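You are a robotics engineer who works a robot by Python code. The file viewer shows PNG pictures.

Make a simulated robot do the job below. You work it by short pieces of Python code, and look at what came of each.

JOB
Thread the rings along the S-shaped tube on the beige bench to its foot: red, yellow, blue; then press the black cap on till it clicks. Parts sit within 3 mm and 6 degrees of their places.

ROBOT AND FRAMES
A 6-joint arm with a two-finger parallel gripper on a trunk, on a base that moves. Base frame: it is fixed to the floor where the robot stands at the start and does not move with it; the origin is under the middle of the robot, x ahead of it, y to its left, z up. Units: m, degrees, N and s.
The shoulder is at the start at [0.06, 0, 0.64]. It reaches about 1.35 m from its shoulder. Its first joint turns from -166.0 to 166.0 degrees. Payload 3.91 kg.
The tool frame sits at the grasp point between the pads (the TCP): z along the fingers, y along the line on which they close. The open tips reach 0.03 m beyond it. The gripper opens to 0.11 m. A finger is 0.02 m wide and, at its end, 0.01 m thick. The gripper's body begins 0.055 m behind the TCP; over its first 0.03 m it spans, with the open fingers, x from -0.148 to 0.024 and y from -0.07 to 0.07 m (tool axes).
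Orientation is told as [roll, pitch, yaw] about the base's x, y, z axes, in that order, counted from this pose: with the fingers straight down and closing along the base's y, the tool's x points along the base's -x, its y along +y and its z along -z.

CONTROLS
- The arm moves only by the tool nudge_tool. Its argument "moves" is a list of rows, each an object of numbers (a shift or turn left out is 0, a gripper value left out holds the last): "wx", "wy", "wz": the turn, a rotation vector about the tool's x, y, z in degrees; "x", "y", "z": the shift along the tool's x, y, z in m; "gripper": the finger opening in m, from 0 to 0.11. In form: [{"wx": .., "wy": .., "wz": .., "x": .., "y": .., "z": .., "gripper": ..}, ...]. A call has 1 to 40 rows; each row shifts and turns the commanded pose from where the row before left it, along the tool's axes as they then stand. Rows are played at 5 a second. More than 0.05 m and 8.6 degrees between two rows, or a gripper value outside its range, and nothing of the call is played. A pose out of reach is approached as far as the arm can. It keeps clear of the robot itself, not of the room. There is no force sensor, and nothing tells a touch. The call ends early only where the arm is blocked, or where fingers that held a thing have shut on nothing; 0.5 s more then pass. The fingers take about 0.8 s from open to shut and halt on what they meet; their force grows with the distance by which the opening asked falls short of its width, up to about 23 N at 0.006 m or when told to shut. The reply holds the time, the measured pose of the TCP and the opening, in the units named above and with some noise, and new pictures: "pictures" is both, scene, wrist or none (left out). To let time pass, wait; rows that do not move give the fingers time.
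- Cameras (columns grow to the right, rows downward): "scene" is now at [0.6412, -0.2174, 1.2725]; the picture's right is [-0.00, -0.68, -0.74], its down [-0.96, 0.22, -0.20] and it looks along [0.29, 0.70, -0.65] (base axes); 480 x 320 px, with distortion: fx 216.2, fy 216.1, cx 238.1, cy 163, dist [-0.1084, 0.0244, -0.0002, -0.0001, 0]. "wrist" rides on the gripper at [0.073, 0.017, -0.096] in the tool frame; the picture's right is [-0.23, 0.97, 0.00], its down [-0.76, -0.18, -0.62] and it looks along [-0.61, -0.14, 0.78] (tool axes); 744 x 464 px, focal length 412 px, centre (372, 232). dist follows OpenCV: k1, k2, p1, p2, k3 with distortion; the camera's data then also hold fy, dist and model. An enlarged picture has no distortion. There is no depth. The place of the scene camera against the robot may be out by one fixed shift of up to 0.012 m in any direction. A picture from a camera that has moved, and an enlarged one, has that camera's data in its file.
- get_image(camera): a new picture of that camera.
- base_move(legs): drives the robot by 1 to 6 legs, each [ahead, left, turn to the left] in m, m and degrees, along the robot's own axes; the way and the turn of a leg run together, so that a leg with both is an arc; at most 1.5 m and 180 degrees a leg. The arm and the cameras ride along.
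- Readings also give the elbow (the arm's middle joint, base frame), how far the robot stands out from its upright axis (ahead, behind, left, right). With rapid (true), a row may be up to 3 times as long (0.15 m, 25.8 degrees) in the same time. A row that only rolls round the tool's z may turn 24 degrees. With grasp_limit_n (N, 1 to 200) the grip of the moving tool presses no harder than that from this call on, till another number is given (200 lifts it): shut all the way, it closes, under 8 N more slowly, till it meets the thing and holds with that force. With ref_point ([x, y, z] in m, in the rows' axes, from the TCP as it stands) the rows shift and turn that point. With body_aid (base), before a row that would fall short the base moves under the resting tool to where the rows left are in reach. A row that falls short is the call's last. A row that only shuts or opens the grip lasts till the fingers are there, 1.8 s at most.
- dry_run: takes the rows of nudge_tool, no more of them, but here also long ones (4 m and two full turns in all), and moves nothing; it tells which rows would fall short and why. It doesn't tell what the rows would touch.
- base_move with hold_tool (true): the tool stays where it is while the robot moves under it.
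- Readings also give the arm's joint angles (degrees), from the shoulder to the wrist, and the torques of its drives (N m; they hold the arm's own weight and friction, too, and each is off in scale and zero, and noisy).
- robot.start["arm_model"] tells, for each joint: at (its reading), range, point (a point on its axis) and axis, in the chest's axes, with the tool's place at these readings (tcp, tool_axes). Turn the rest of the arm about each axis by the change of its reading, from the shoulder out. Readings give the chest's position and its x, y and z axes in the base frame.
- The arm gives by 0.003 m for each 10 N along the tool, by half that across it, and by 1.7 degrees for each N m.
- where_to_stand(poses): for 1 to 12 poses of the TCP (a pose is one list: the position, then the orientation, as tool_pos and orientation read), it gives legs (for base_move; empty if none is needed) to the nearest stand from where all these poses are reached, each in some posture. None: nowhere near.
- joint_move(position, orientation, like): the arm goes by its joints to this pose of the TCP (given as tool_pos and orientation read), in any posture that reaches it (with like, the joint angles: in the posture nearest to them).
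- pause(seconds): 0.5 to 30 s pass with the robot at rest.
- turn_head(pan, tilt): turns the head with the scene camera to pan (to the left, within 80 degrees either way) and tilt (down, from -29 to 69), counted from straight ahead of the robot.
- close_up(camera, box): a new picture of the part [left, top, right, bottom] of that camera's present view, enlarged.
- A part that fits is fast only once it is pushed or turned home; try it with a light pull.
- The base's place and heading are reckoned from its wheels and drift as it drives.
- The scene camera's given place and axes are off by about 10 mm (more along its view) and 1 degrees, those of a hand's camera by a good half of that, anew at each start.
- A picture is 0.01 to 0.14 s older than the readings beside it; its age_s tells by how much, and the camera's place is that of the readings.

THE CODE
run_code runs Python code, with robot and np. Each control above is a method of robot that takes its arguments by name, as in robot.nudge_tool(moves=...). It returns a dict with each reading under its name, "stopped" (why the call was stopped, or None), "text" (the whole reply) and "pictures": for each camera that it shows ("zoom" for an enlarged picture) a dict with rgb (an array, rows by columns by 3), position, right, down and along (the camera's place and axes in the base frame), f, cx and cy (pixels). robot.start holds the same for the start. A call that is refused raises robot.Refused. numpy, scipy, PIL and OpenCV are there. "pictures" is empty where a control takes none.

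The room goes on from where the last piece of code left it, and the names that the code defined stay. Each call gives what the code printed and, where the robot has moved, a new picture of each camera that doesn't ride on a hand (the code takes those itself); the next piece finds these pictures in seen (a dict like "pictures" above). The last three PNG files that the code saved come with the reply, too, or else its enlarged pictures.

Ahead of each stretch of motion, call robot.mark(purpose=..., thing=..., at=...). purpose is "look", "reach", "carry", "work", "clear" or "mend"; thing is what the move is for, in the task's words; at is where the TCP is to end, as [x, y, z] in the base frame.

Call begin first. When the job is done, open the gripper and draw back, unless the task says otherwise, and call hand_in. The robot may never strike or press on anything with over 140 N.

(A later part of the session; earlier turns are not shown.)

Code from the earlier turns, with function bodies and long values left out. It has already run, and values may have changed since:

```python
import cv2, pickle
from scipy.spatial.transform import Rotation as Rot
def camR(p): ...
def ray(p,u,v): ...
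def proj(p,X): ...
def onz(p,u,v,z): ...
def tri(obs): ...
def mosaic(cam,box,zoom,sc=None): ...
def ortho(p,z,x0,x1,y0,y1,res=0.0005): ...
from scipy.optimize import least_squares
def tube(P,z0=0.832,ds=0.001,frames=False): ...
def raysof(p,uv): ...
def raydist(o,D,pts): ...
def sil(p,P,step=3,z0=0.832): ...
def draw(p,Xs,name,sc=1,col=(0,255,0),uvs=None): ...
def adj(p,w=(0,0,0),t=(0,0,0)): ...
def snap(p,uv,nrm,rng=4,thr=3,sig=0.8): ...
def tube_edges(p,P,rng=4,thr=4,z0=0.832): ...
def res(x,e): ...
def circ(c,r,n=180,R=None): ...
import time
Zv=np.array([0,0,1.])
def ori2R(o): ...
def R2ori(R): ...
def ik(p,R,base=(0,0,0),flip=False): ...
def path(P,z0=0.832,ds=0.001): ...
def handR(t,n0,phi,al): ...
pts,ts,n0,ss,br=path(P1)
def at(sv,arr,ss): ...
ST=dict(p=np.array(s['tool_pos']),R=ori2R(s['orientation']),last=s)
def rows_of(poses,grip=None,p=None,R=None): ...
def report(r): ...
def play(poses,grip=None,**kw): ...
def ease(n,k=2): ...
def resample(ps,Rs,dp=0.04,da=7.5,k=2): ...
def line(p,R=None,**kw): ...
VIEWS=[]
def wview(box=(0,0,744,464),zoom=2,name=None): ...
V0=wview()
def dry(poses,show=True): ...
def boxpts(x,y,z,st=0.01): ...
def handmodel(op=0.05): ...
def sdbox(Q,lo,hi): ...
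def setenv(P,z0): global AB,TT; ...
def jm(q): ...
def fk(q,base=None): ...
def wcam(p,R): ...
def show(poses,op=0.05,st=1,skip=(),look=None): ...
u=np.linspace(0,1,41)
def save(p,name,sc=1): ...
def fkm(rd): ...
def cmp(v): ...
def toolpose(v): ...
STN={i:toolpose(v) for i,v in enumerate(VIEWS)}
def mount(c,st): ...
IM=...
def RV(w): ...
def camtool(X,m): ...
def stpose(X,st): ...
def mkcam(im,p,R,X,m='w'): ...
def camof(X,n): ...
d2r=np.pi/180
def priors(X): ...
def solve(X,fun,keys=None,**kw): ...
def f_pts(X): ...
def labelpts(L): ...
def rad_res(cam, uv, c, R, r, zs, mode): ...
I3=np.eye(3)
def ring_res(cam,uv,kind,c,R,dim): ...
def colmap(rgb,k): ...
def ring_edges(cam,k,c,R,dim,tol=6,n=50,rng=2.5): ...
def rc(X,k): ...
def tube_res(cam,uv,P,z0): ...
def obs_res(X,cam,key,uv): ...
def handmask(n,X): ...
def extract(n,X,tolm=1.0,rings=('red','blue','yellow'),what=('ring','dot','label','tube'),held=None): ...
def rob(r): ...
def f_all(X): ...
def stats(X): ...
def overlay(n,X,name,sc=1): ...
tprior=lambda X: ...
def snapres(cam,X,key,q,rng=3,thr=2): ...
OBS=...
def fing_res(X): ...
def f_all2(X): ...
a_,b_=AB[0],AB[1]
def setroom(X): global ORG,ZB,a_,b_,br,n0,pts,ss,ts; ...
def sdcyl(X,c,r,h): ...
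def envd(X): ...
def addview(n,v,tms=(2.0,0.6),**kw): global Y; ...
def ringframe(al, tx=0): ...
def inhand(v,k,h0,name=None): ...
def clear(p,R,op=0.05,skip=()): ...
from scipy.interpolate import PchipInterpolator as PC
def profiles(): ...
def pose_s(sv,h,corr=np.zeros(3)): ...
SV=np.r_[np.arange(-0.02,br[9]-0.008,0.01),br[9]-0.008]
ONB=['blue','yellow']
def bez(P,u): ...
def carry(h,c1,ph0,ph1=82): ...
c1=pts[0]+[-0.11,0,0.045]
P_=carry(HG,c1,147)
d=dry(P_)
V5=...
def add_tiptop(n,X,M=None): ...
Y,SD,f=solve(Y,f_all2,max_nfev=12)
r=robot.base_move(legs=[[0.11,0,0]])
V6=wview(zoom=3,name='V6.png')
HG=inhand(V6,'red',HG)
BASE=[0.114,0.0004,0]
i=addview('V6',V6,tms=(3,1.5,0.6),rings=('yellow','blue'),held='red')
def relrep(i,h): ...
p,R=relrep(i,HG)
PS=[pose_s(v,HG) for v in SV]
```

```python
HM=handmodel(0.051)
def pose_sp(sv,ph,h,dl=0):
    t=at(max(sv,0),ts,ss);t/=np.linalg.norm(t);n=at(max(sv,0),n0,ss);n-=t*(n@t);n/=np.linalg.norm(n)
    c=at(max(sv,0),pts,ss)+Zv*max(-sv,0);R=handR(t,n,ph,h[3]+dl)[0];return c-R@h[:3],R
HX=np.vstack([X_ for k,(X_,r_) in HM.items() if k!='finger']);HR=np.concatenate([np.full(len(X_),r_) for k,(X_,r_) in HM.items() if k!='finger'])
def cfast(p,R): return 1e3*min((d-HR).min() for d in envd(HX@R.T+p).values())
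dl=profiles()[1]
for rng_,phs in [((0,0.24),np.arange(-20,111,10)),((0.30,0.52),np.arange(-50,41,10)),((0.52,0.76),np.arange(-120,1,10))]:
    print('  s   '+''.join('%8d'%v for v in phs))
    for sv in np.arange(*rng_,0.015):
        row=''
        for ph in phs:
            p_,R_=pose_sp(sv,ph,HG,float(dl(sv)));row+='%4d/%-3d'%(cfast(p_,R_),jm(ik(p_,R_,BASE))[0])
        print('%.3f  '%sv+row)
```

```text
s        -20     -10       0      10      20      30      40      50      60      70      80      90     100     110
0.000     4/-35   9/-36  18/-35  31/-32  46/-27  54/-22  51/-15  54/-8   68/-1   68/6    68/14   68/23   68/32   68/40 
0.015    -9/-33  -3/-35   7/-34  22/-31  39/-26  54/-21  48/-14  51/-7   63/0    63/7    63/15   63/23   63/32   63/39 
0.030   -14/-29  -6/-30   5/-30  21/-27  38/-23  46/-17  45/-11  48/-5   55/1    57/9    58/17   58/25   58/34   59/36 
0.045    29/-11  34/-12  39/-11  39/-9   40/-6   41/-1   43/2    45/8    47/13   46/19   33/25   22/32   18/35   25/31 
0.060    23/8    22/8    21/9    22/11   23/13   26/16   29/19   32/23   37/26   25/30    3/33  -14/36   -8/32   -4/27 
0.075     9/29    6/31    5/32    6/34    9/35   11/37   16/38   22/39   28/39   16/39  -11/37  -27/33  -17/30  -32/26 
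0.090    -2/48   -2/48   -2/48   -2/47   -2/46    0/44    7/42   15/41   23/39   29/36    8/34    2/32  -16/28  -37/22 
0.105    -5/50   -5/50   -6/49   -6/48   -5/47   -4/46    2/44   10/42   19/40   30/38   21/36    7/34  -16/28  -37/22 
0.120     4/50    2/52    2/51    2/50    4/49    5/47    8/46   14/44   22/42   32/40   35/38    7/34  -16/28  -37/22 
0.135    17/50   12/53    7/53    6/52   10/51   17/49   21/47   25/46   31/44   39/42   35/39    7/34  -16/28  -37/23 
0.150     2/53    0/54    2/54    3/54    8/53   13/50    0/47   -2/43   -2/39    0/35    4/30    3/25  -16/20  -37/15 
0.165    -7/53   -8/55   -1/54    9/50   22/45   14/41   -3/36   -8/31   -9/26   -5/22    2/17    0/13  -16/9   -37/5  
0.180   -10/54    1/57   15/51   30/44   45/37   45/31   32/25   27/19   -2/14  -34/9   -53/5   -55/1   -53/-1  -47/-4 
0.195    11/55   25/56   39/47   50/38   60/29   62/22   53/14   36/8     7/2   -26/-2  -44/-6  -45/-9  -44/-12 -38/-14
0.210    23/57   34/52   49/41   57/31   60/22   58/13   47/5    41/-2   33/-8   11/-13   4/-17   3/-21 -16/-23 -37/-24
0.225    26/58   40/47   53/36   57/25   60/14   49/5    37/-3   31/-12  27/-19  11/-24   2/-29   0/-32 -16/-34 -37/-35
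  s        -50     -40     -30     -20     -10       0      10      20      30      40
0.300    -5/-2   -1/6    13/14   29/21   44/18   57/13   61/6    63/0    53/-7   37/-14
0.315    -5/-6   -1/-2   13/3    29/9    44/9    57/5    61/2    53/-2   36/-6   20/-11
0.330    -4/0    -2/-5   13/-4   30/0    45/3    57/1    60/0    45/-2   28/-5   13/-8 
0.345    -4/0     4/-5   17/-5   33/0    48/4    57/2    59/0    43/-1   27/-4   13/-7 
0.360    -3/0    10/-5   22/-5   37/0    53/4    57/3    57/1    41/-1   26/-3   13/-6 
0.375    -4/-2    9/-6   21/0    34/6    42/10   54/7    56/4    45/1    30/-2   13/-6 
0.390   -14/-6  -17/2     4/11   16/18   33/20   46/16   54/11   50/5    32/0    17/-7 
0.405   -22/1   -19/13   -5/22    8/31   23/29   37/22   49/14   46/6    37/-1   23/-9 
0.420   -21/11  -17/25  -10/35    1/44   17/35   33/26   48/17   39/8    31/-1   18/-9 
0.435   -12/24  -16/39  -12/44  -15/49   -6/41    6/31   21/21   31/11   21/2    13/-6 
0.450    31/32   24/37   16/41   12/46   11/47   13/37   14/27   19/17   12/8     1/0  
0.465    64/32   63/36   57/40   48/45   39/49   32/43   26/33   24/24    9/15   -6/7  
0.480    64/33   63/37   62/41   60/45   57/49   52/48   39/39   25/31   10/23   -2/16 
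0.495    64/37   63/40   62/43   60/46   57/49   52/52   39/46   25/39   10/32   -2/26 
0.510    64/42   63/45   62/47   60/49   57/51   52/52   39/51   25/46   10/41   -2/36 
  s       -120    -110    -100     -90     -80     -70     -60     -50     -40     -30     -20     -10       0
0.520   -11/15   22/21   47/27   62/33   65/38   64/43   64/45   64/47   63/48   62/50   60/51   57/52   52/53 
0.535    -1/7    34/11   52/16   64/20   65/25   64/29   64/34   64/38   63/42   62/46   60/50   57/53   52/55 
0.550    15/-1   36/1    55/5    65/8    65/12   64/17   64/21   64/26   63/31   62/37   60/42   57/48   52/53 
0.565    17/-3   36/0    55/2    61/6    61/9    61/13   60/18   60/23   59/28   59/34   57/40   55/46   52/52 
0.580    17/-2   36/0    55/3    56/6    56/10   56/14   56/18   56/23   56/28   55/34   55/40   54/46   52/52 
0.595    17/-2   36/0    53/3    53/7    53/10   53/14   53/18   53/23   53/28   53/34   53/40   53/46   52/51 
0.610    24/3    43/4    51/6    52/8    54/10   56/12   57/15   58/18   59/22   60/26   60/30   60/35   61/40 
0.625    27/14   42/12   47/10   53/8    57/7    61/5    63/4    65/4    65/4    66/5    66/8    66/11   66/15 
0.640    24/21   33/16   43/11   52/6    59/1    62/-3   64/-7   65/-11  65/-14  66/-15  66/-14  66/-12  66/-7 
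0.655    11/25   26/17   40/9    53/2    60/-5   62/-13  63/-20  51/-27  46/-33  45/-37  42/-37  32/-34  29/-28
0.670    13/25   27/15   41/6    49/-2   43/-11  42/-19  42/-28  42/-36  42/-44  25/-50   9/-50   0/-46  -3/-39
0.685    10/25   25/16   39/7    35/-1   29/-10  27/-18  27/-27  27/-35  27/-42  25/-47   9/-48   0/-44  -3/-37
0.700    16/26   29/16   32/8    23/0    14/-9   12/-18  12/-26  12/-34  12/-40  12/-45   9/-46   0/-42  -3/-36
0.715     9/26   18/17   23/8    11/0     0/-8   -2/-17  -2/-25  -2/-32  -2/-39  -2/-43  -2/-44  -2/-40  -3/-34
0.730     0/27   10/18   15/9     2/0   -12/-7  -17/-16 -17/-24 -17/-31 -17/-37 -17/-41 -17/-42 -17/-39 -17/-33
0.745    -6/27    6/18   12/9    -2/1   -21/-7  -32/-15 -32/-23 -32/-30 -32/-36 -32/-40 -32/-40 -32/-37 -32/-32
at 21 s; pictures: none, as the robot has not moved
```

```python
def planeN(c,u1,u2): n=np.cross(ray(c,*u1)[1],ray(c,*u2)[1]);return n/np.linalg.norm(n)
IM['V0']=(V0,0,'w');c0=camof(Y,'V0')
d_=np.cross(planeN(c0,(910,594),(912,620)),planeN(c0,(442,595),(429,692)));print('card edge dir',AB@d_/np.linalg.norm(d_))
print([AB@onz(camof(Y,'A'),*uv,0.81) for uv in[(1043,94),(1037,2)]],[AB@onz(c0,*uv,0.81) for uv in[(442,595),(429,692)]])
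def envd(X):
    Q=(X-ORG)@AB.T+[0.8334,0.1506,0]
    d=dict(bench=sdbox(Q,(0.632,-2,0.6),(1.23,0.506,ZB)),plate=sdbox(Q,(0.80,0.108,0.7),(1.011,0.425,ZB+.010)),white=sdbox(Q,(0.654,-0.213,0.7),(0.857,-0.008,0.849)),card=np.maximum(sdbox(Q,(1.02,-0.5,0.7),(1.23,-0.025,1.0)),(Q[...,2]-0.815)*0.8-(Q[...,0]-1.02)*0.6),jig=sdbox(Q,(0.66,-0.6,0.7),(0.93,-0.26,0.9)),wall=1.23-Q[...,0],tube=TT.query(X)[0]-0.008,cap=sdcyl(X,Y['cap'],.015,.023))
    for k in ONB: d[k]=sdcyl(X,Y[k],.026,.016)
    return d
from scipy.interpolate import CubicSpline
DL=PC([-1,0.04,0.11,0.46,0.54,2],[0,0,5,5,0,0])
Sg=np.arange(0,0.7501,0.0075);Pg=np.arange(-120,101,5.)
CM=np.zeros((len(Sg),len(Pg)));JM=CM.copy()
for a1,sv in enumerate(Sg):
    for b1,ph in enumerate(Pg):
        if (sv<0.3 and ph<-30) or (sv>0.3 and ph>50): CM[a1,b1]=-50;JM[a1,b1]=-50;continue
        p_,R_=pose_sp(sv,ph,HG,float(DL(sv)));CM[a1,b1]=cfast(p_,R_);JM[a1,b1]=jm(ik(p_,R_,BASE))[0]
ph0=np.interp(Sg,[0,.03,.07,.12,.2,.3,.36,.44,.5,.58,.65,.76],[78,76,65,68,25,-5,-6,18,-15,-60,-102,-102])
def rr(ph):
    c=np.array([np.interp(v,Pg,CM[j]) for j,v in enumerate(ph)]);m=np.array([np.interp(v,Pg,JM[j]) for j,v in enumerate(ph)])
    return np.r_[np.maximum(35-c,0)*0.5,np.maximum(9-m,0)*2,np.diff(ph)*0.8,np.diff(ph,2)*3]
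PHI=least_squares(rr,ph0,max_nfev=60).x
PH=PC(np.r_[-1,Sg,2],np.r_[PHI[0],PHI,PHI[-1]])
def profiles(): return PH,DL
for v in np.r_[np.arange(0,0.75,0.015),SV[-1]]:
    p_,R_=pose_s(v,HG);q=ik(p_,R_,BASE);print(v.round(3),round(float(PH(v))),q[0].round(0),jm(q).round(0),clear(p_,R_,0.051,skip=[('finger','tube')])[:2],[c[0] for c in clear(p_,R_,0.051) if c[1:]==('finger','tube')])
PS=[pose_s(v,HG) for v in SV];dry(PS[::2][:39]+[PS[-1]]);
```

```text
card edge dir [-0.5002 -0.0039 -0.8659]
[array([ 1.0225, -0.0303,  0.81  ]), array([ 1.1086, -0.0249,  0.81  ])] [array([ 1.0249, -0.4476,  0.81  ]), array([ 1.1666, -0.493 ,  0.81  ])]
0.0 77 [ 21.  13.  93.  64. 103.  67.] [12.] [(68.9, 'body', 'tube'), (97.2, 'body2', 'tube')] [17.4]
0.015 75 [ 21.  14.  93.  63. 104.  65.] [11.] [(63.8, 'body', 'tube'), (91.6, 'head', 'white')] [17.4]
0.03 72 [ 20.  15.  93.  61. 104.  60.] [11.] [(58.0, 'body', 'tube'), (73.7, 'head', 'white')] [16.4]
0.045 68 [20. 12. 96. 58. 96. 39.] [19.] [(47.9, 'head', 'white'), (49.3, 'body', 'tube')] [10.5]
0.06 66 [20. 10. 99. 58. 87. 18.] [28.] [(33.3, 'head', 'white'), (41.4, 'body', 'tube')] [5.5]
0.075 65 [ 21.   8. 103.  63.  78.  -3.] [37.] [(30.0, 'head', 'white'), (34.4, 'body', 'tube')] [4.2]
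0.09 66 [ 21.   7. 107.  72.  72. -27.] [40.] [(31.1, 'body', 'tube'), (46.3, 'head', 'white')] [4.8]
0.105 65 [ 21.   9. 105.  71.  73. -26.] [42.] [(29.9, 'body', 'tube'), (57.6, 'head', 'white')] [17.1]
0.12 63 [ 20.  10. 103.  69.  72. -25.] [43.] [(31.7, 'body', 'tube'), (55.1, 'cam', 'tube')] [17.4]
0.135 58 [ 19.  11. 100.  64.  70. -22.] [45.] [(37.2, 'body', 'tube'), (42.8, 'cam', 'tube')] [17.4]
0.15 52 [ 19.  15.  93.  55.  77. -24.] [38.] [(46.9, 'cam', 'tube'), (52.4, 'body', 'tube')] [15.8]
0.165 45 [ 17.  19.  84.  46.  86. -30.] [29.] [(61.2, 'cam', 'tube'), (65.1, 'body', 'tube')] [14.6]
0.18 37 [ 15.  23.  77.  38.  93. -38.] [22.] [(65.5, 'body', 'tube'), (69.8, 'head', 'card')] [14.1]
0.195 30 [ 12.  26.  71.  31.  97. -48.] [18.] [(65.0, 'body', 'tube'), (73.5, 'head', 'wall')] [13.7]
0.21 24 [ 10.  28.  67.  24. 100. -60.] [15.] [(62.9, 'head', 'wall'), (64.0, 'body', 'tube')] [13.4]
0.225 18 [  8.  29.  65.  19. 100. -73.] [15.] [(63.0, 'body', 'tube'), (68.0, 'head', 'wall')] [13.1]
0.24 13 [  6.  29.  64.  16. 100. -87.] [15.] [(61.9, 'body', 'tube'), (87.1, 'head', 'wall')] [12.9]
0.255 8 [   4.   28.   64.   13.   98. -101.] [17.] [(60.7, 'body', 'tube'), (87.9, 'cam', 'tube')] [12.8]
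0.27 3 [   3.   28.   65.   13.   96. -115.] [19.] [(59.0, 'body', 'tube'), (85.1, 'cam', 'tube')] [12.7]
0.285 -1 [   2.   27.   67.   13.   95. -129.] [20.] [(56.5, 'body', 'tube'), (82.3, 'cam', 'tube')] [12.5]
0.3 -5 [   1.   26.   68.   13.   95. -143.] [16.] [(51.5, 'body', 'tube'), (79.6, 'cam', 'tube')] [12.4]
0.315 -8 [   1.   25.   69.   13.   96. -157.] [8.] [(47.3, 'body', 'tube'), (76.6, 'body2', 'tube')] [12.4]
0.33 -10 [  -0.   25.   70.   13.   98. -168.] [3.] [(45.6, 'body', 'tube'), (74.3, 'cam', 'tube')] [14.0]
0.345 -9 [  -1.   23.   72.   12.   97. -167.] [4.] [(50.6, 'body', 'tube'), (68.3, 'cam', 'tube')] [17.4]
0.36 -6 [  -2.   22.   74.    9.   97. -166.] [5.] [(57.4, 'body', 'tube'), (65.4, 'cam', 'tube')] [17.4]
0.375 -2 [  -2.   20.   76.    8.   97. -157.] [8.] [(51.4, 'body', 'tube'), (64.1, 'cam', 'tube')] [15.5]
0.39 2 [  -3.   19.   78.    8.   96. -142.] [16.] [(49.9, 'body', 'tube'), (65.8, 'cam', 'tube')] [13.1]
0.405 7 [  -3.   18.   79.    8.   97. -126.] [18.] [(45.9, 'body', 'tube'), (66.8, 'body2', 'tube')] [12.6]
0.42 10 [  -4.   17.   81.   10.   97. -111.] [18.] [(51.6, 'body', 'tube'), (52.5, 'cam', 'tube')] [12.5]
0.435 11 [ -4.  16.  83.  14.  94. -97.] [21.] [(31.2, 'cam', 'tube'), (47.4, 'body', 'tube')] [12.5]
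0.45 9 [ -4.  14.  86.  16.  88. -83.] [27.] [(26.9, 'cam', 'tube'), (47.1, 'body', 'tube')] [12.5]
0.465 4 [ -5.  11.  90.  16.  78. -70.] [37.] [(40.6, 'cam', 'tube'), (53.0, 'body', 'tube')] [12.6]
0.48 -3 [ -8.   8.  94.  11.  67. -54.] [48.] [(58.4, 'body', 'tube'), (74.3, 'cam', 'tube')] [12.7]
0.495 -11 [-12.   6.  96.  -0.  57. -33.] [51.] [(60.2, 'body', 'tube'), (88.2, 'body2', 'tube')] [13.0]
0.51 -20 [-17.   6.  97. -18.  55.  -8.] [50.] [(61.2, 'body', 'tube'), (89.3, 'body2', 'tube')] [13.4]
0.525 -29 [-22.   9.  94. -34.  62.  14.] [53.] [(62.1, 'body', 'tube'), (90.1, 'body2', 'tube')] [13.8]
0.54 -37 [-24.  15.  89. -43.  75.  29.] [40.] [(63.1, 'body', 'tube'), (91.0, 'body2', 'tube')] [14.3]
0.555 -46 [-25.  21.  82. -48.  90.  36.] [25.] [(63.7, 'body', 'tube'), (91.6, 'body2', 'tube')] [15.1]
0.57 -55 [-26.  24.  81. -55.  94.  34.] [21.] [(59.1, 'body', 'tube'), (87.4, 'body2', 'tube')] [17.4]
0.585 -64 [-26.  27.  79. -62.  98.  32.] [17.] [(55.5, 'body', 'tube'), (82.2, 'cam', 'tube')] [17.4]
0.6 -73 [-26.  30.  78. -69. 102.  29.] [13.] [(53.4, 'body', 'tube'), (74.9, 'cam', 'tube')] [17.4]
0.615 -82 [-25.  32.  75. -71. 105.   9.] [10.] [(55.1, 'body', 'tube'), (72.9, 'cam', 'tube')] [12.5]
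0.63 -90 [-25.  34.  72. -71. 107. -15.] [8.] [(53.1, 'body', 'tube'), (71.8, 'cam', 'tube')] [8.2]
0.645 -96 [-24.  36.  70. -69. 106. -37.] [9.] [(46.5, 'body', 'tube'), (73.8, 'body2', 'tube')] [6.9]
0.66 -100 [-23.  37.  68. -65. 106. -59.] [9.] [(40.4, 'body', 'tube'), (63.1, 'head', 'bench')] [5.8]
0.675 -102 [-23.  37.  68. -63. 106. -67.] [9.] [(37.3, 'body', 'tube'), (53.4, 'head', 'bench')] [12.3]
0.69 -102 [-23.  38.  69. -63. 105. -65.] [10.] [(37.4, 'body', 'tube'), (41.2, 'head', 'bench')] [17.4]
0.705 -101 [-23.  39.  69. -62. 106. -64.] [9.] [(30.5, 'head', 'bench'), (34.6, 'neck', 'bench')] [17.4]
0.72 -100 [-23.  39.  70. -62. 106. -63.] [9.] [(20.7, 'head', 'bench'), (25.8, 'neck', 'bench')] [17.4]
0.735 -100 [-23.  40.  70. -61. 106. -61.] [9.] [(14.4, 'head', 'bench'), (19.8, 'neck', 'bench')] [17.4]
0.752 -100 [-23.  40.  71. -61. 105. -60.] [10.] [(3.5, 'finger', 'plate'), (12.5, 'head', 'bench')] [17.4]
every row is in reach
at 21 s; pictures: scene
```

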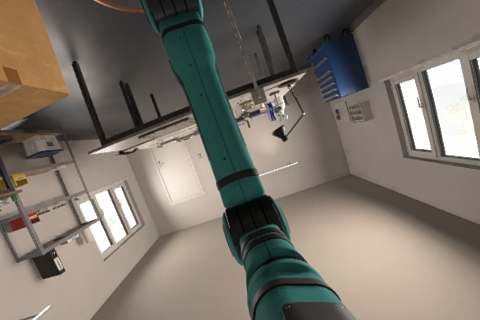

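```python
def envd(X):
    Q=(X-ORG)@AB.T+[0.8334,0.1506,0]
    cd=np.stack([np.maximum((Q[...,2]-0.81)*0.5-(Q[...,0]-1.018)*0.866,Q[...,2]-1.12),Q[...,1]+0.027],-1)
    d=dict(bench=sdbox(Q,(0.632,-2,0.6),(1.23,0.506,ZB)),plate=sdbox(Q,(0.80,0.108,0.7),(1.011,0.425,ZB+.010)),white=sdbox(Q,(0.654,-0.213,0.7),(0.857,-0.008,0.849)),card=np.linalg.norm(np.maximum(cd,0),axis=-1)+np.minimum(cd.max(-1),0),jig=sdbox(Q,(0.66,-0.6,0.7),(0.93,-0.26,0.9)),wall=1.23-Q[...,0],tube=TT.query(X)[0]-0.008,cap=sdcyl(X,Y['cap'],.015,.023))
    for k in ONB: d[k]=sdcyl(X,Y[k],.026,.016)
    return d
for a1,sv in enumerate(Sg):
    if sv>0.3: continue
    for b1,ph in enumerate(Pg):
        if ph>=-30: CM[a1,b1]=cfast(*pose_sp(sv,ph,HG,float(DL(sv))))
ph0=np.interp(Sg,[0,.03,.07,.115,.16,.3,.36,.44,.5,.58,.65,.76],[78,76,65,66,30,-5,-6,15,-15,-60,-102,-102])
PHI=least_squares(rr,ph0,max_nfev=60).x
PH=PC(np.r_[-1,Sg,2],np.r_[PHI[0],PHI,PHI[-1]])
for v in np.arange(0,0.3,0.0075):
    p_,R_=pose_s(v,HG);q=ik(p_,R_,BASE);print(v.round(3),round(float(PH(v))),q[0].round(0),jm(q).round(0),clear(p_,R_,0.051,skip=[('finger','tube')])[:3])
PS=[pose_s(v,HG) for v in SV];dry(PS[::2][:39]+[PS[-1]]);print(min(cfast(*x) for x in PS[:68]))
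```

```text
0.0 77 [ 21.  13.  93.  64. 103.  67.] [12.] [(68.9, 'body', 'tube'), (97.2, 'body2', 'tube'), (106.0, 'wrist', 'tube')]
0.008 76 [ 21.  14.  93.  64. 104.  66.] [11.] [(66.2, 'body', 'tube'), (94.8, 'body2', 'tube'), (99.1, 'head', 'white')]
0.015 74 [ 21.  14.  93.  63. 104.  65.] [11.] [(63.8, 'body', 'tube'), (91.6, 'head', 'white'), (92.0, 'body2', 'tube')]
0.022 73 [ 20.  15.  93.  62. 105.  64.] [10.] [(61.0, 'body', 'tube'), (84.1, 'head', 'white'), (89.6, 'body2', 'tube')]
0.03 71 [ 20.  15.  93.  61. 105.  60.] [10.] [(58.0, 'body', 'tube'), (73.7, 'head', 'white'), (86.2, 'body2', 'tube')]
0.038 70 [ 20.  14.  95.  59. 101.  49.] [14.] [(53.6, 'body', 'tube'), (59.5, 'head', 'white'), (81.6, 'body2', 'tube')]
0.045 68 [20. 13. 96. 58. 97. 39.] [18.] [(48.1, 'head', 'white'), (49.3, 'body', 'tube'), (77.3, 'body2', 'tube')]
0.052 67 [20. 11. 98. 58. 92. 29.] [23.] [(39.4, 'head', 'white'), (45.1, 'body', 'tube'), (73.4, 'body2', 'tube')]
0.06 66 [20. 10. 99. 58. 87. 18.] [28.] [(33.3, 'head', 'white'), (41.4, 'body', 'tube'), (69.0, 'body2', 'tube')]
0.068 65 [ 20.   9. 101.  60.  83.   8.] [32.] [(29.6, 'head', 'white'), (37.6, 'body', 'tube'), (65.7, 'body2', 'tube')]
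0.075 65 [ 21.   8. 103.  63.  78.  -3.] [37.] [(30.1, 'head', 'white'), (34.4, 'body', 'tube'), (62.4, 'body2', 'tube')]
0.082 65 [ 21.   8. 105.  67.  75. -15.] [40.] [(32.2, 'body', 'tube'), (36.3, 'head', 'white'), (60.1, 'body2', 'tube')]
0.09 65 [ 21.   7. 107.  71.  72. -27.] [40.] [(30.6, 'body', 'tube'), (47.4, 'head', 'white'), (59.3, 'body2', 'tube')]
0.098 65 [ 21.   8. 106.  71.  72. -26.] [41.] [(29.0, 'body', 'tube'), (53.3, 'head', 'white'), (57.7, 'body2', 'tube')]
0.105 64 [ 21.   9. 105.  70.  72. -26.] [42.] [(28.3, 'body', 'tube'), (56.0, 'body2', 'tube'), (60.9, 'head', 'white')]
0.112 62 [ 20.   9. 104.  68.  71. -25.] [43.] [(28.1, 'body', 'tube'), (54.1, 'body2', 'tube'), (58.8, 'cam', 'tube')]
0.12 60 [ 20.  10. 102.  65.  70. -24.] [45.] [(28.8, 'body', 'tube'), (51.9, 'body2', 'tube'), (51.9, 'cam', 'tube')]
0.128 56 [ 19.  10. 101.  62.  69. -22.] [46.] [(30.7, 'body', 'tube'), (44.7, 'cam', 'tube'), (50.0, 'body2', 'tube')]
0.135 53 [ 18.  10.  99.  58.  68. -20.] [47.] [(34.1, 'body', 'tube'), (37.1, 'cam', 'tube'), (48.7, 'body2', 'tube')]
0.142 48 [ 18.  12.  96.  53.  70. -19.] [45.] [(34.2, 'cam', 'tube'), (40.2, 'body', 'tube'), (51.8, 'body2', 'tube')]
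0.15 44 [ 17.  14.  92.  48.  74. -22.] [41.] [(38.1, 'cam', 'tube'), (47.5, 'body', 'tube'), (59.1, 'body2', 'tube')]
0.158 40 [ 16.  16.  88.  43.  78. -25.] [37.] [(43.4, 'cam', 'tube'), (53.6, 'body', 'tube'), (54.4, 'head', 'card')]
0.165 36 [ 15.  18.  84.  39.  82. -29.] [33.] [(48.6, 'head', 'card'), (49.6, 'cam', 'tube'), (57.8, 'body', 'tube')]
0.172 32 [ 14.  20.  81.  35.  85. -34.] [30.] [(52.8, 'head', 'card'), (56.5, 'cam', 'tube'), (61.3, 'body', 'tube')]
0.18 29 [ 13.  21.  78.  32.  87. -39.] [28.] [(63.8, 'cam', 'tube'), (64.3, 'body', 'tube'), (66.3, 'head', 'card')]
0.188 25 [ 12.  22.  75.  29.  89. -44.] [26.] [(64.3, 'body', 'tube'), (71.5, 'cam', 'tube'), (86.1, 'body2', 'tube')]
0.195 22 [ 11.  24.  73.  26.  91. -50.] [24.] [(63.8, 'body', 'tube'), (79.5, 'cam', 'tube'), (83.2, 'head', 'wall')]
0.202 20 [ 10.  25.  71.  23.  92. -56.] [23.] [(63.3, 'body', 'tube'), (76.7, 'head', 'wall'), (87.7, 'cam', 'tube')]
0.21 17 [  9.  25.  70.  21.  94. -62.] [21.] [(62.9, 'body', 'tube'), (73.7, 'head', 'wall'), (91.0, 'body2', 'tube')]
0.218 15 [  8.  26.  68.  20.  94. -68.] [21.] [(62.5, 'body', 'tube'), (74.2, 'head', 'wall'), (90.5, 'body2', 'tube')]
0.225 13 [  7.  27.  67.  18.  95. -75.] [20.] [(62.0, 'body', 'tube'), (78.0, 'head', 'wall'), (90.1, 'body2', 'tube')]
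0.232 11 [  6.  27.  66.  17.  95. -81.] [20.] [(61.6, 'body', 'tube'), (84.9, 'head', 'wall'), (89.6, 'body2', 'tube')]
0.24 9 [  6.  27.  66.  15.  96. -88.] [19.] [(61.1, 'body', 'tube'), (88.8, 'cam', 'tube'), (89.2, 'body2', 'tube')]
0.248 7 [  5.  27.  66.  14.  96. -95.] [19.] [(60.6, 'body', 'tube'), (87.7, 'cam', 'tube'), (88.7, 'body2', 'tube')]
0.255 5 [   4.   27.   66.   14.   95. -101.] [20.] [(59.9, 'body', 'tube'), (86.6, 'cam', 'tube'), (87.8, 'body2', 'tube')]
0.262 4 [   4.   27.   66.   13.   95. -108.] [20.] [(59.2, 'body', 'tube'), (85.4, 'cam', 'tube'), (86.9, 'body2', 'tube')]
0.27 2 [   3.   27.   66.   13.   95. -115.] [20.] [(58.4, 'body', 'tube'), (84.2, 'cam', 'tube'), (86.0, 'body2', 'tube')]
0.277 0 [   2.   27.   67.   13.   95. -122.] [20.] [(57.6, 'body', 'tube'), (83.0, 'cam', 'tube'), (84.6, 'body2', 'tube')]
0.285 -2 [   2.   26.   67.   13.   94. -129.] [21.] [(55.5, 'body', 'tube'), (81.7, 'cam', 'tube'), (82.9, 'body2', 'tube')]
0.292 -4 [   2.   26.   68.   13.   95. -136.] [19.] [(53.1, 'body', 'tube'), (80.4, 'cam', 'tube'), (81.2, 'body2', 'tube')]
every row is in reach
25.89301046049027
at 21 s; pictures: scene
```

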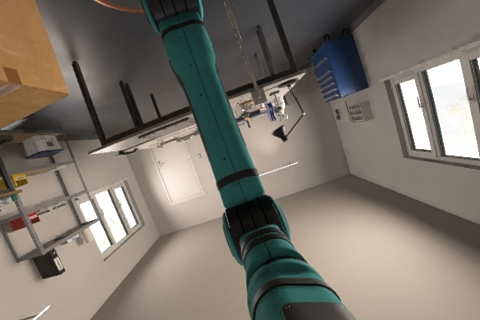

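```python
ST['p']=ST['p']+np.array([3.4,-0.5,-0.9])*1e-3;ST['R']=RV(np.radians([-0.03,0.15,-0.04]))@ST['R']
p1,R1=pose_s(-0.013,HG)
robot.mark(purpose='carry',thing='red ring',at=p1.tolist())
r=play(line(p1,R1,dp=0.01,da=3))
def look(n,k,name=None,**kw):
    global HG
    v=wview(zoom=3);HG=inhand(v,k,HG);i=addview(n,v,tms=(2,1,0.6),rings=tuple(ONB),held=k,**kw);overlay(n,Y,name or 'o1.png');return relrep(i,HG)
p,R=look('V7','red')
```

```text
t 23.3 stopped None pos [ 0.8469 -0.0633  1.04  ] ori [-0.3, 69.6, -90.5] grip 0.0507
   err mm [ 1.  -1.1 -0.9] deg [-0.15  0.1  -0.22] q [20.8, 12.6, 0.0, 92.0, 64.5, 103.4, 68.5] tau [-1.95, -35.8, 1.14, -18.5, 1.13, 0.16, 0.35]
in hand red [-8.1  0.1 21.8] alpha 69.7 side -0.1 res 0.19 {'out': 116, 'in': 124}
V7 pose corr mm [-2.  1. -0.] deg [0.05 0.13 0.09] sd [0.1 0.1 0.1] {('ring', 'yellow', 'out'): 44, ('ring', 'yellow', 'in'): 98, ('dot', 2): 8, ('label', 2): 6, ('label', 3): 4, ('tube',): 117}
true-cmd mm [-0.2  0.4 -0.4] deg [-0.02  0.23 -0.09] | s -0.013 ring off axis (a,b,z) mm [-0.3  0.3  0. ] tilt 0.3
at 23 s; pictures: scene, o1.png
```

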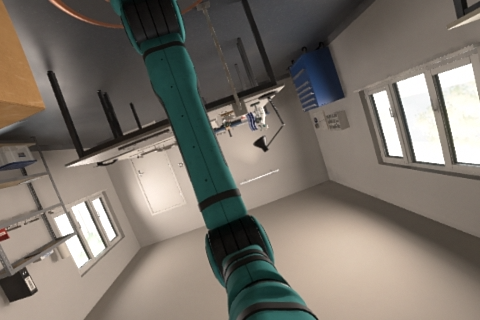

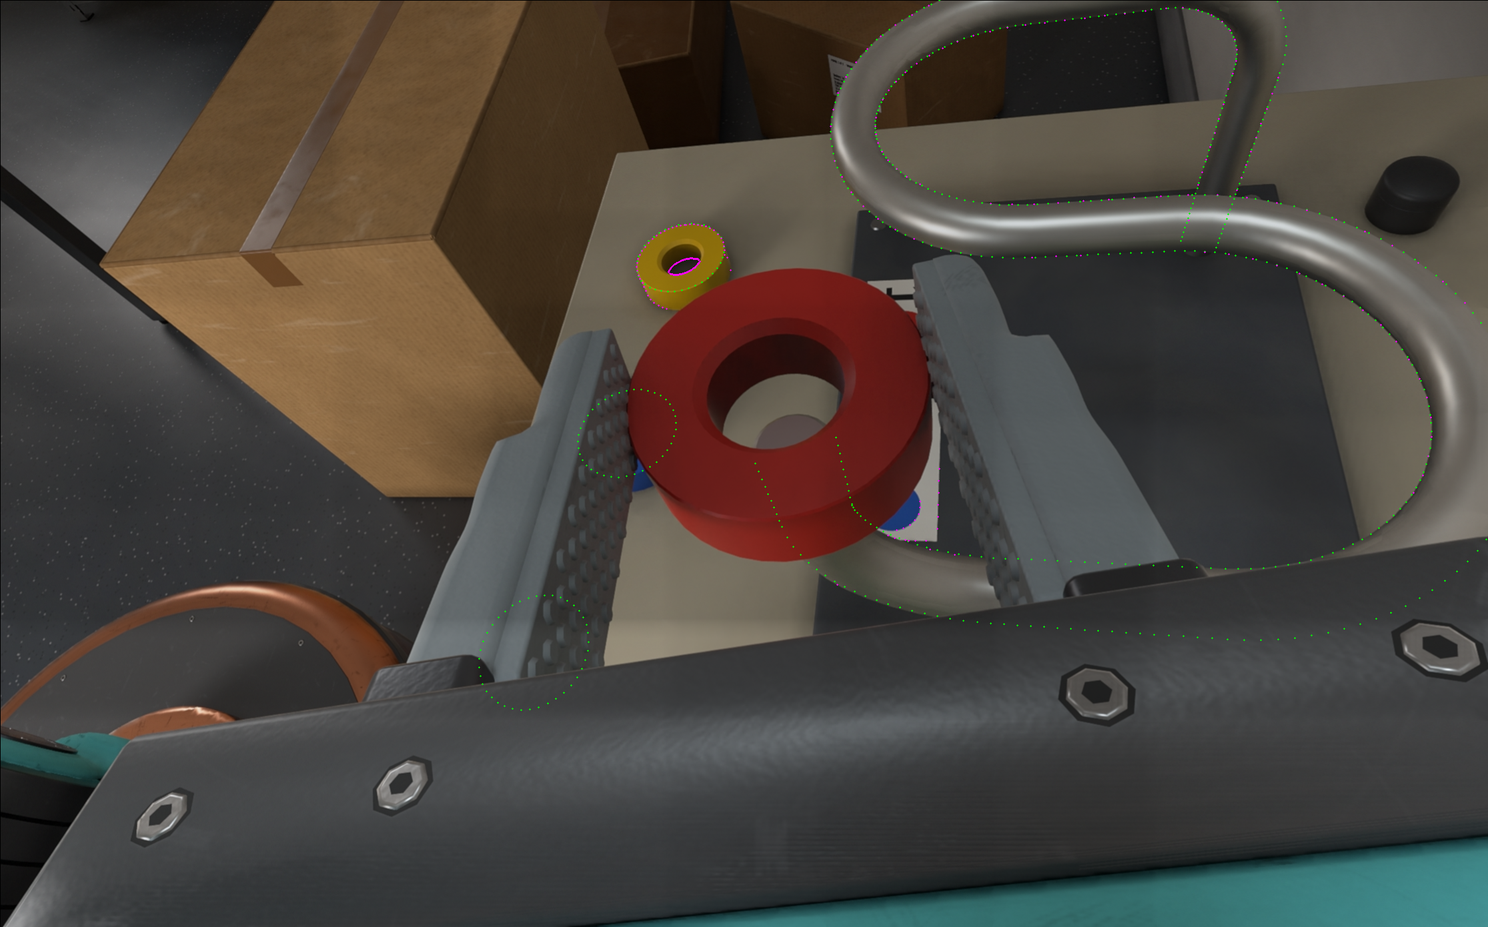

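```python
def along(s0,s1,h,dp=0.007,da=3.8,corr=np.zeros(3)):
    S_=np.linspace(s0,s1,int(abs(s1-s0)/0.001)+2);L=[pose_s(v,h,corr) for v in S_]
    d0=ST['p']-L[0][0];w0_=Rot.from_matrix(ST['R']@L[0][1].T).as_rotvec();k=np.clip(1-abs(S_-s0)/min(0.012,abs(s1-s0)),0,1)
    assert np.linalg.norm(d0)<0.006 and np.linalg.norm(w0_)<0.15,(d0,w0_)
    return resample([p+d0*a for (p,R),a in zip(L,k)],[RV(w0_*a)@R for (p,R),a in zip(L,k)],dp=dp,da=da,k=2)
P_=along(-0.013,0.11,HG);print(len(P_))
if len(P_)<=40 and dry(P_)['text'].startswith('every'):
    robot.mark(purpose='carry',thing='red ring along the S-shaped tube',at=pose_s(br[9]-0.008,HG)[0].tolist())
    r=play(P_);p,R=look('V8','red')
```

```text
35
every row is in reach
t 30.7 stopped None pos [ 0.8877 -0.071   0.9537] ori [64.0, -7.0, -27.2] grip 0.0507
   err mm [ 0.5  0.6 -0.4] deg [ 0.22 -0.23 -0.33] q [20.4, 8.9, 0.0, 104.2, 69.1, 71.5, -25.3] tau [-1.22, -32.78, 1.48, -19.44, 0.92, 0.07, 0.14]
in hand red [-8.   0.1 21.8] alpha 69.9 side -0.3 res 0.3 {'out': 113, 'in': 95}
V8 pose corr mm [-0.9  0.5  0.1] deg [ 0.01 -0.02  0.2 ] sd [0.1 0.1 0.1] {('tube',): 57}
true-cmd mm [ 0.   0.9 -0.2] deg [ 0.21 -0.15 -0.09] | s 0.11 ring off axis (a,b,z) mm [-0.   0.9 -0.1] tilt 4.7
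at 31 s; pictures: scene, o1.png
```

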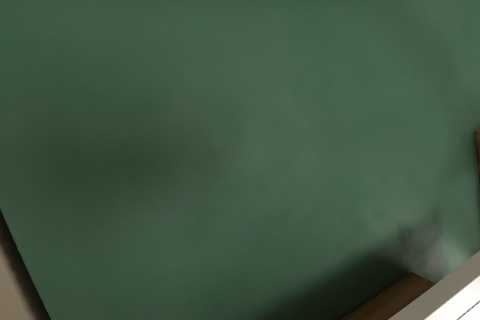

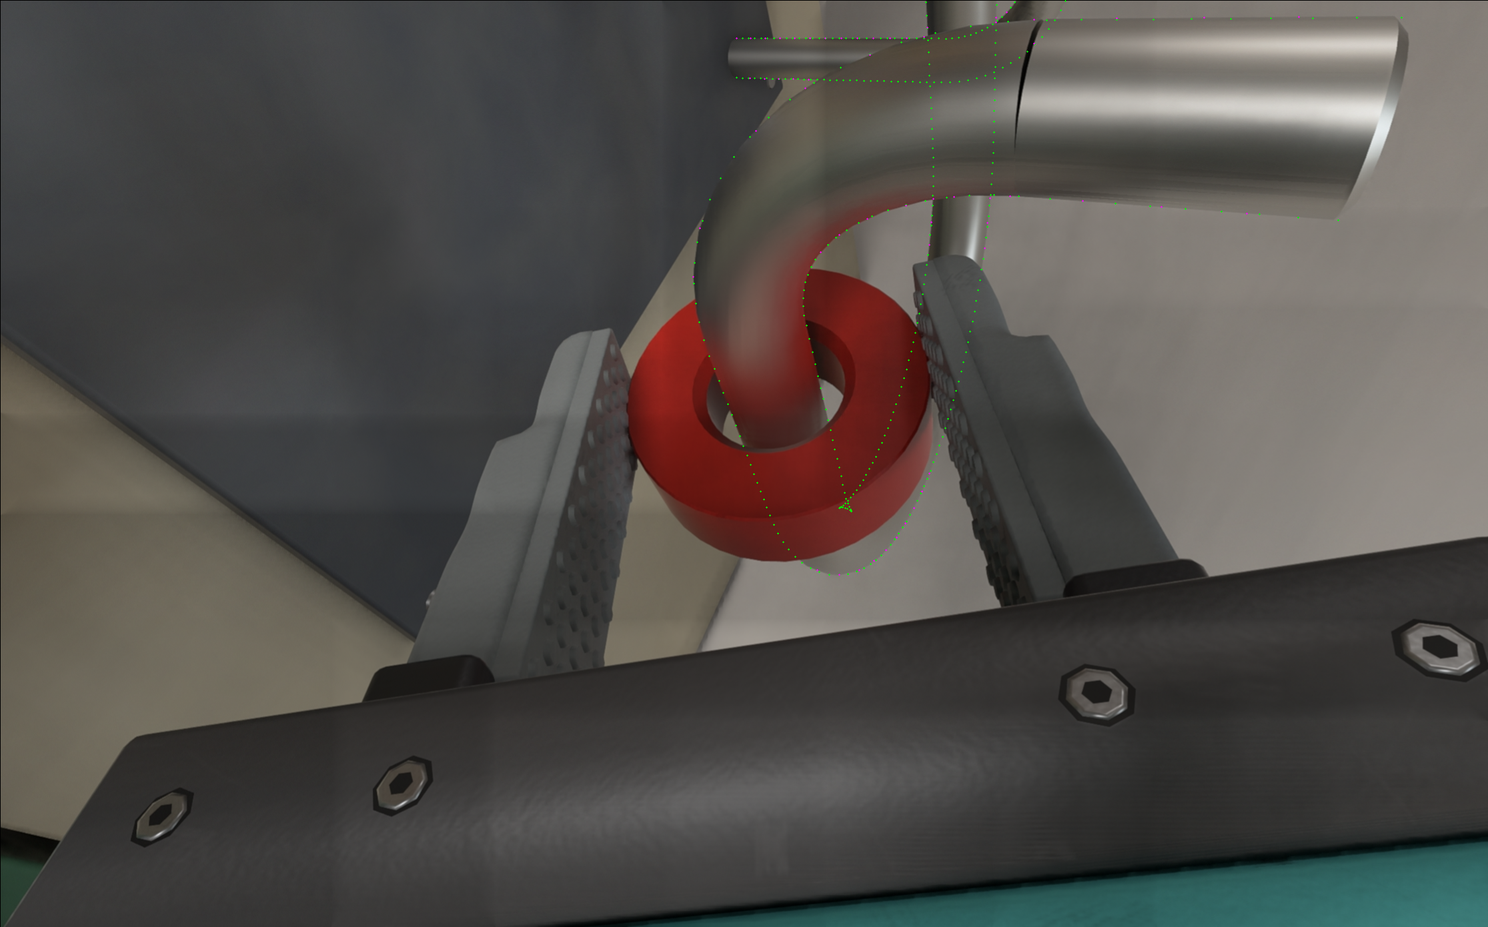

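```python
def run(s0,s1,k,n=None,**kw):
    P_=along(s0,s1,HG,**kw);print('rows',len(P_));assert len(P_)<=40
    assert dry(P_)['text'].startswith('every')
    robot.mark(purpose='carry',thing=k+' ring along the S-shaped tube',at=P_[-1][0].tolist())
    r=play(P_);assert not r['stopped']
    if n: return look(n,k)
run(0.11,0.27,'red','V9',da=4.3);
```

```text
rows 38
every row is in reach
t 39.5 stopped None pos [1.0078 0.0037 0.9646] ori [1.7, -14.9, 111.8] grip 0.0507
   err mm [ 0.7 -0.3  0.1] deg [-0.11 -0.13 -0.31] q [2.8, 26.5, 0.0, 66.4, 12.8, 94.7, -114.8] tau [-1.85, -50.22, 1.69, -19.35, 0.24, -0.05, 0.23]
in hand red [-8.3 -0.  21.8] alpha 67.8 side 1.0 res 0.63 {'out': 116, 'in': 168}
V9 pose corr mm [-3.4  0.7  0.4] deg [-0.23  0.26  0.17] sd [0.1 0.1 0.1] {('ring', 'blue', 'out'): 50, ('ring', 'blue', 'in'): 45, ('dot', 1): 9, ('dot', 2): 25, ('label', 0): 10, ('label', 2): 10, ('label', 3): 8, ('tube',): 23}
true-cmd mm [-2.1  1.4  1.3] deg [-0.35  0.08 -0.16] | s 0.272 ring off axis (a,b,z) mm [-1.  -0.8  1.3] tilt 7.5
at 40 s; pictures: scene, o1.png
```

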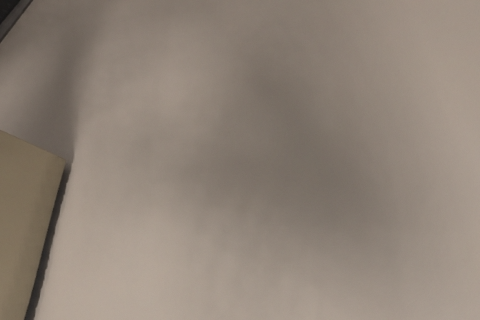

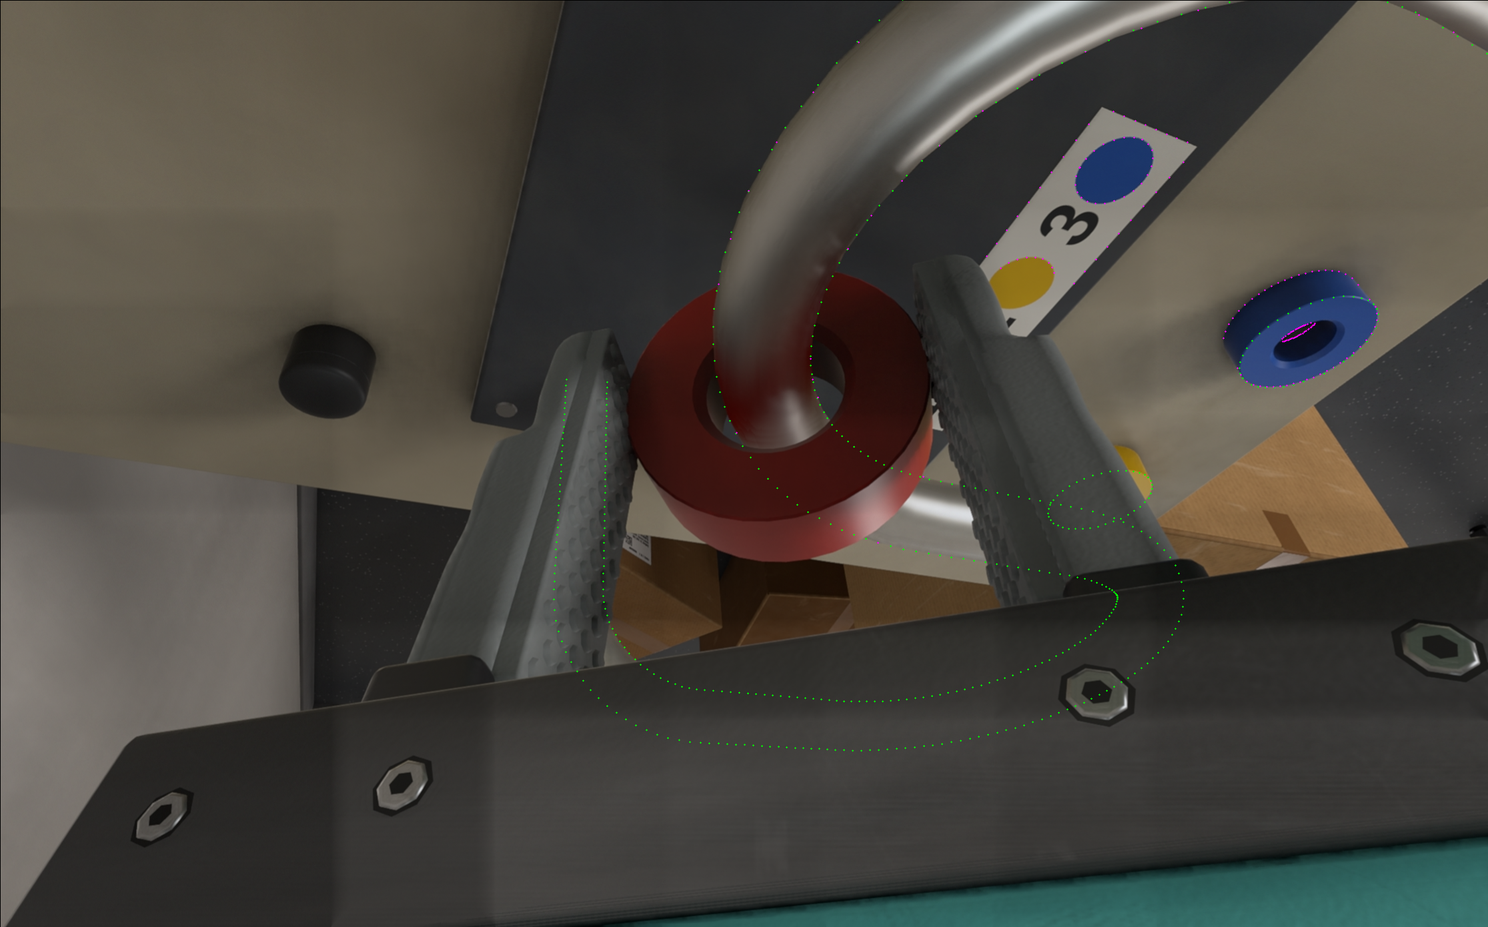

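```python
def inhand(v,k,h0,name=None,kinds=('out',)):
    cam=mkcam(v,np.zeros(3),I3,Y);h=np.array(h0,float)
    for tol in(cam['f']/60,cam['f']/200,cam['f']/400):
        F=ringframe(*h[3:]);O={kd:q for kd,q in ring_edges(cam,k,h[:3],F,Y['rdim'],tol,120).items() if kd in kinds}
        C=circ(h[:3]+F[:,2]*.008,.0139,60,F);uv=proj(cam,C);t=np.gradient(uv,axis=0);t/=np.linalg.norm(t,axis=1)[:,None]
        side=abs((C-h[:3])@F[:,1])>0.0105
        ch=snap(cam,uv[side],np.c_[-t[:,1],t[:,0]][side],min(tol,6),2)[0]
        def rs(h):
            F=ringframe(*h[3:]);o=[ring_res(cam,q,kd,h[:3],F,Y['rdim']) for kd,q in O.items()]
            if len(ch): o.append(0.7*rad_res(cam,ch,h[:3],F,[.0139],[.008],'min'))
            return np.concatenate(o+[(h-h0)/[.01,.01,.01,10,3]])
        f=least_squares(rs,h,x_scale=[.001]*3+[1,1],loss='cauchy',f_scale=0.7);h=f.x
    print('in hand',k,(h[:3]*1e3).round(1),'alpha',h[3].round(1),'side',h[4].round(1),'res',np.median(abs(f.fun)).round(2),{kd:len(q) for kd,q in O.items()},len(ch))
    return h
H0=np.array([-.008,0,.0218,69.8,0])
for v in VIEWS[5:]: inhand(v,'red',H0)
crop=lambda v:v['rgb'][380:870,900:1450]
g=lambda a:cv2.Canny(cv2.GaussianBlur(a,(0,0),1.5),8,20)
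save(np.dstack([g(crop(VIEWS[8])),g(crop(VIEWS[9])),g(crop(VIEWS[7]))]),'d.png',2)
Y['odo']=np.zeros(4)
def priors(X):
    o=[X['cw']/np.r_[[.004]*3,[.5*d2r]*3,.003],X['cs']/np.r_[[.008]*3,[.8*d2r]*3,.004],X['cs2']/np.r_[[.001]*3,[.15*d2r]*3],X['odo']/[.004,.004,.0005,.3*d2r]]
    for i in STN:
        d=X[('st',i)].copy()
        if i>=6: w=X['odo'][3]*Zv;d-=np.r_[X['odo'][:3]+np.cross(w,STN[i][0]-[.9,0,.95]),w]
        o.append(d/np.r_[[.0006]*3,[.08*d2r]*3])
    return o
def add_cap(n):
    cam=camof(Y,n);c=Y['cap'];C=np.vstack([circ([c[0],c[1],ZB+z],r_,40) for z,r_ in((0,c[2]),(c[3]/2,c[2]),(c[3]-.002,c[2]),(c[3],c[2]-.002))]);uv=proj(cam,C)
    uv=uv[abs(obs_res(Y,cam,('cap',),uv))<1];OBS[n][('cap',)]=snapres(cam,Y,('cap',),uv,6,3)
for n in('V6','V7','V9'): add_cap(n)
t0=time.time();Y,SD,f=solve(Y,f_all2,max_nfev=10);print(time.time()-t0)
for k in Y: print(k,Y[k],SD[k] if not isinstance(k,tuple) else '')
stats(Y)
```

```text
in hand red [-8.   0.1 21.7] alpha 69.8 side -0.4 res 0.28 {'out': 120} 21
in hand red [-8.   0.1 21.8] alpha 69.8 side -0.2 res 0.22 {'out': 119} 23
in hand red [-8.1  0.1 21.8] alpha 69.8 side -0.2 res 0.19 {'out': 112} 25
in hand red [-8.   0.1 21.8] alpha 69.9 side -0.2 res 0.21 {'out': 123} 26
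in hand red [-8.1  0.1 21.9] alpha 69.6 side -0.1 res 0.27 {'out': 119} 23
36.952632427215576
cw [-0.0042  0.0007 -0.0006  0.0003 -0.0034 -0.0004 -0.0014] [0.0001 0.0002 0.0005 0.0006 0.0005 0.0007 0.0008]
cs [ 0.006  -0.0137  0.01   -0.0039  0.0151  0.0004 -0.002 ] [0.0004 0.0003 0.0004 0.0007 0.0006 0.0008 0.0008]
cs2 [-0. -0. -0. -0. -0.  0.] [0.001  0.001  0.001  0.0026 0.0026 0.0026]
('st', 0) [-0.0008 -0.0006  0.0001 -0.0002 -0.0013 -0.0003] 
('st', 1) [ 0.0001  0.0002 -0.0006 -0.0004 -0.003   0.0012] 
('st', 2) [ 0.0012  0.0002  0.0008  0.      0.0002 -0.0003] 
tube [ 0.8462 -0.0447  0.9452 -0.2274  0.0675  0.0402  0.0493  0.0597  0.0401  0.0596  0.0494  0.0401  0.008 ] [0.0004 0.0003 0.0004 0.0013 0.0002 0.0002 0.0002 0.0001 0.0002 0.0001 0.0002 0.0002 0.    ]
rdim [0.0259 0.0119 0.0159 0.8009] [0.     0.     0.0001 0.0005]
red [0.7005 0.0004] [0.0003 0.0003]
blue [0.7442 0.1073] [0.0004 0.0004]
yellow [0.7765 0.2207] [0.0004 0.0005]
label [ 0.8793  0.1006  0.8109 -0.2257  0.02    0.0748] [0.0004 0.0004 0.0005 0.0011 0.     0.0001]
dots [0.8885 0.1409 0.8774 0.0924 0.8663 0.0438 0.0123] [0.0005 0.0004 0.0004 0.0004 0.0004 0.0004 0.    ]
cap [1.1314 0.159  0.0148 0.0218] [0.0007 0.0006 0.0001 0.0002]
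fing [0.0097 0.0008 0.0299] [0.0001 0.0002 0.0003]
('st', 3) [-0.0007 -0.0001  0.0002  0.0002 -0.0018 -0.0004] 
('st', 4) [-0.0007 -0.0001 -0.      0.0004 -0.0003  0.0005] 
('st', 5) [ 0.0009  0.0004 -0.0006 -0.0001  0.0015 -0.0006] 
('st', 6) [-0.0014  0.0001 -0.0002  0.0002  0.0012  0.0001] 
('st', 7) [-0.0016  0.0007  0.0001  0.0009  0.0008  0.0017] 
('st', 8) [-0.0012  0.0002  0.0002 -0.0008  0.0005  0.0019] 
('st', 9) [-0.0026  0.0002  0.0007 -0.0016  0.0016  0.0025] 
odo [-0.0018  0.0003  0.0001  0.0015] [0.0005 0.0005 0.0003 0.0009]
S0 {'ringout': (162, 0.2), 'ringin': (197, 0.22), 'dot': (75, 0.14), 'label': (64, 0.13), 'tube': (184, 0.15)}
G1h {'ringout': (86, 0.2), 'ringin': (111, 0.12), 'dot': (75, 0.18), 'label': (55, 0.17), 'tube': (143, 0.23)}
V2 {'ringout': (101, 0.17), 'ringin': (86, 0.27), 'dot': (75, 0.19), 'label': (62, 0.19), 'tube': (105, 0.22)}
W0 {'ringout': (94, 0.41), 'ringin': (107, 0.49), 'dot': (6, 0.83), 'label': (5, 0.66)}
V1 {'ringout': (161, 0.21), 'ringin': (167, 0.23), 'dot': (25, 0.16), 'label': (20, 0.25)}
T0 {'tube': (174, 0.2), 'tiptop': (7, 0.31)}
C1 {'cap': (12, 1.09)}
V3 {'ringout': (145, 0.26), 'ringin': (91, 0.33), 'label': (15, 0.19)}
V4 {'ringout': (96, 0.3), 'ringin': (34, 0.53)}
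V5 {'ringout': (54, 0.19), 'dot': (11, 0.1), 'label': (22, 0.18), 'tube': (104, 0.17), 'tiptop': (14, 0.28)}
V6 {'ringout': (65, 0.13), 'ringin': (34, 0.12), 'dot': (13, 0.12), 'label': (11, 0.18), 'tube': (113, 0.24), 'cap': (41, 0.18)}
V7 {'ringout': (44, 0.25), 'ringin': (98, 0.22), 'dot': (8, 0.15), 'label': (10, 0.15), 'tube': (117, 0.25), 'cap': (38, 0.17)}
V8 {'tube': (57, 0.24)}
V9 {'ringout': (50, 0.35), 'ringin': (45, 1.66), 'dot': (34, 0.15), 'label': (28, 0.11), 'tube': (23, 0.55), 'cap': (38, 0.12)}
at 40 s; pictures: d.png
```

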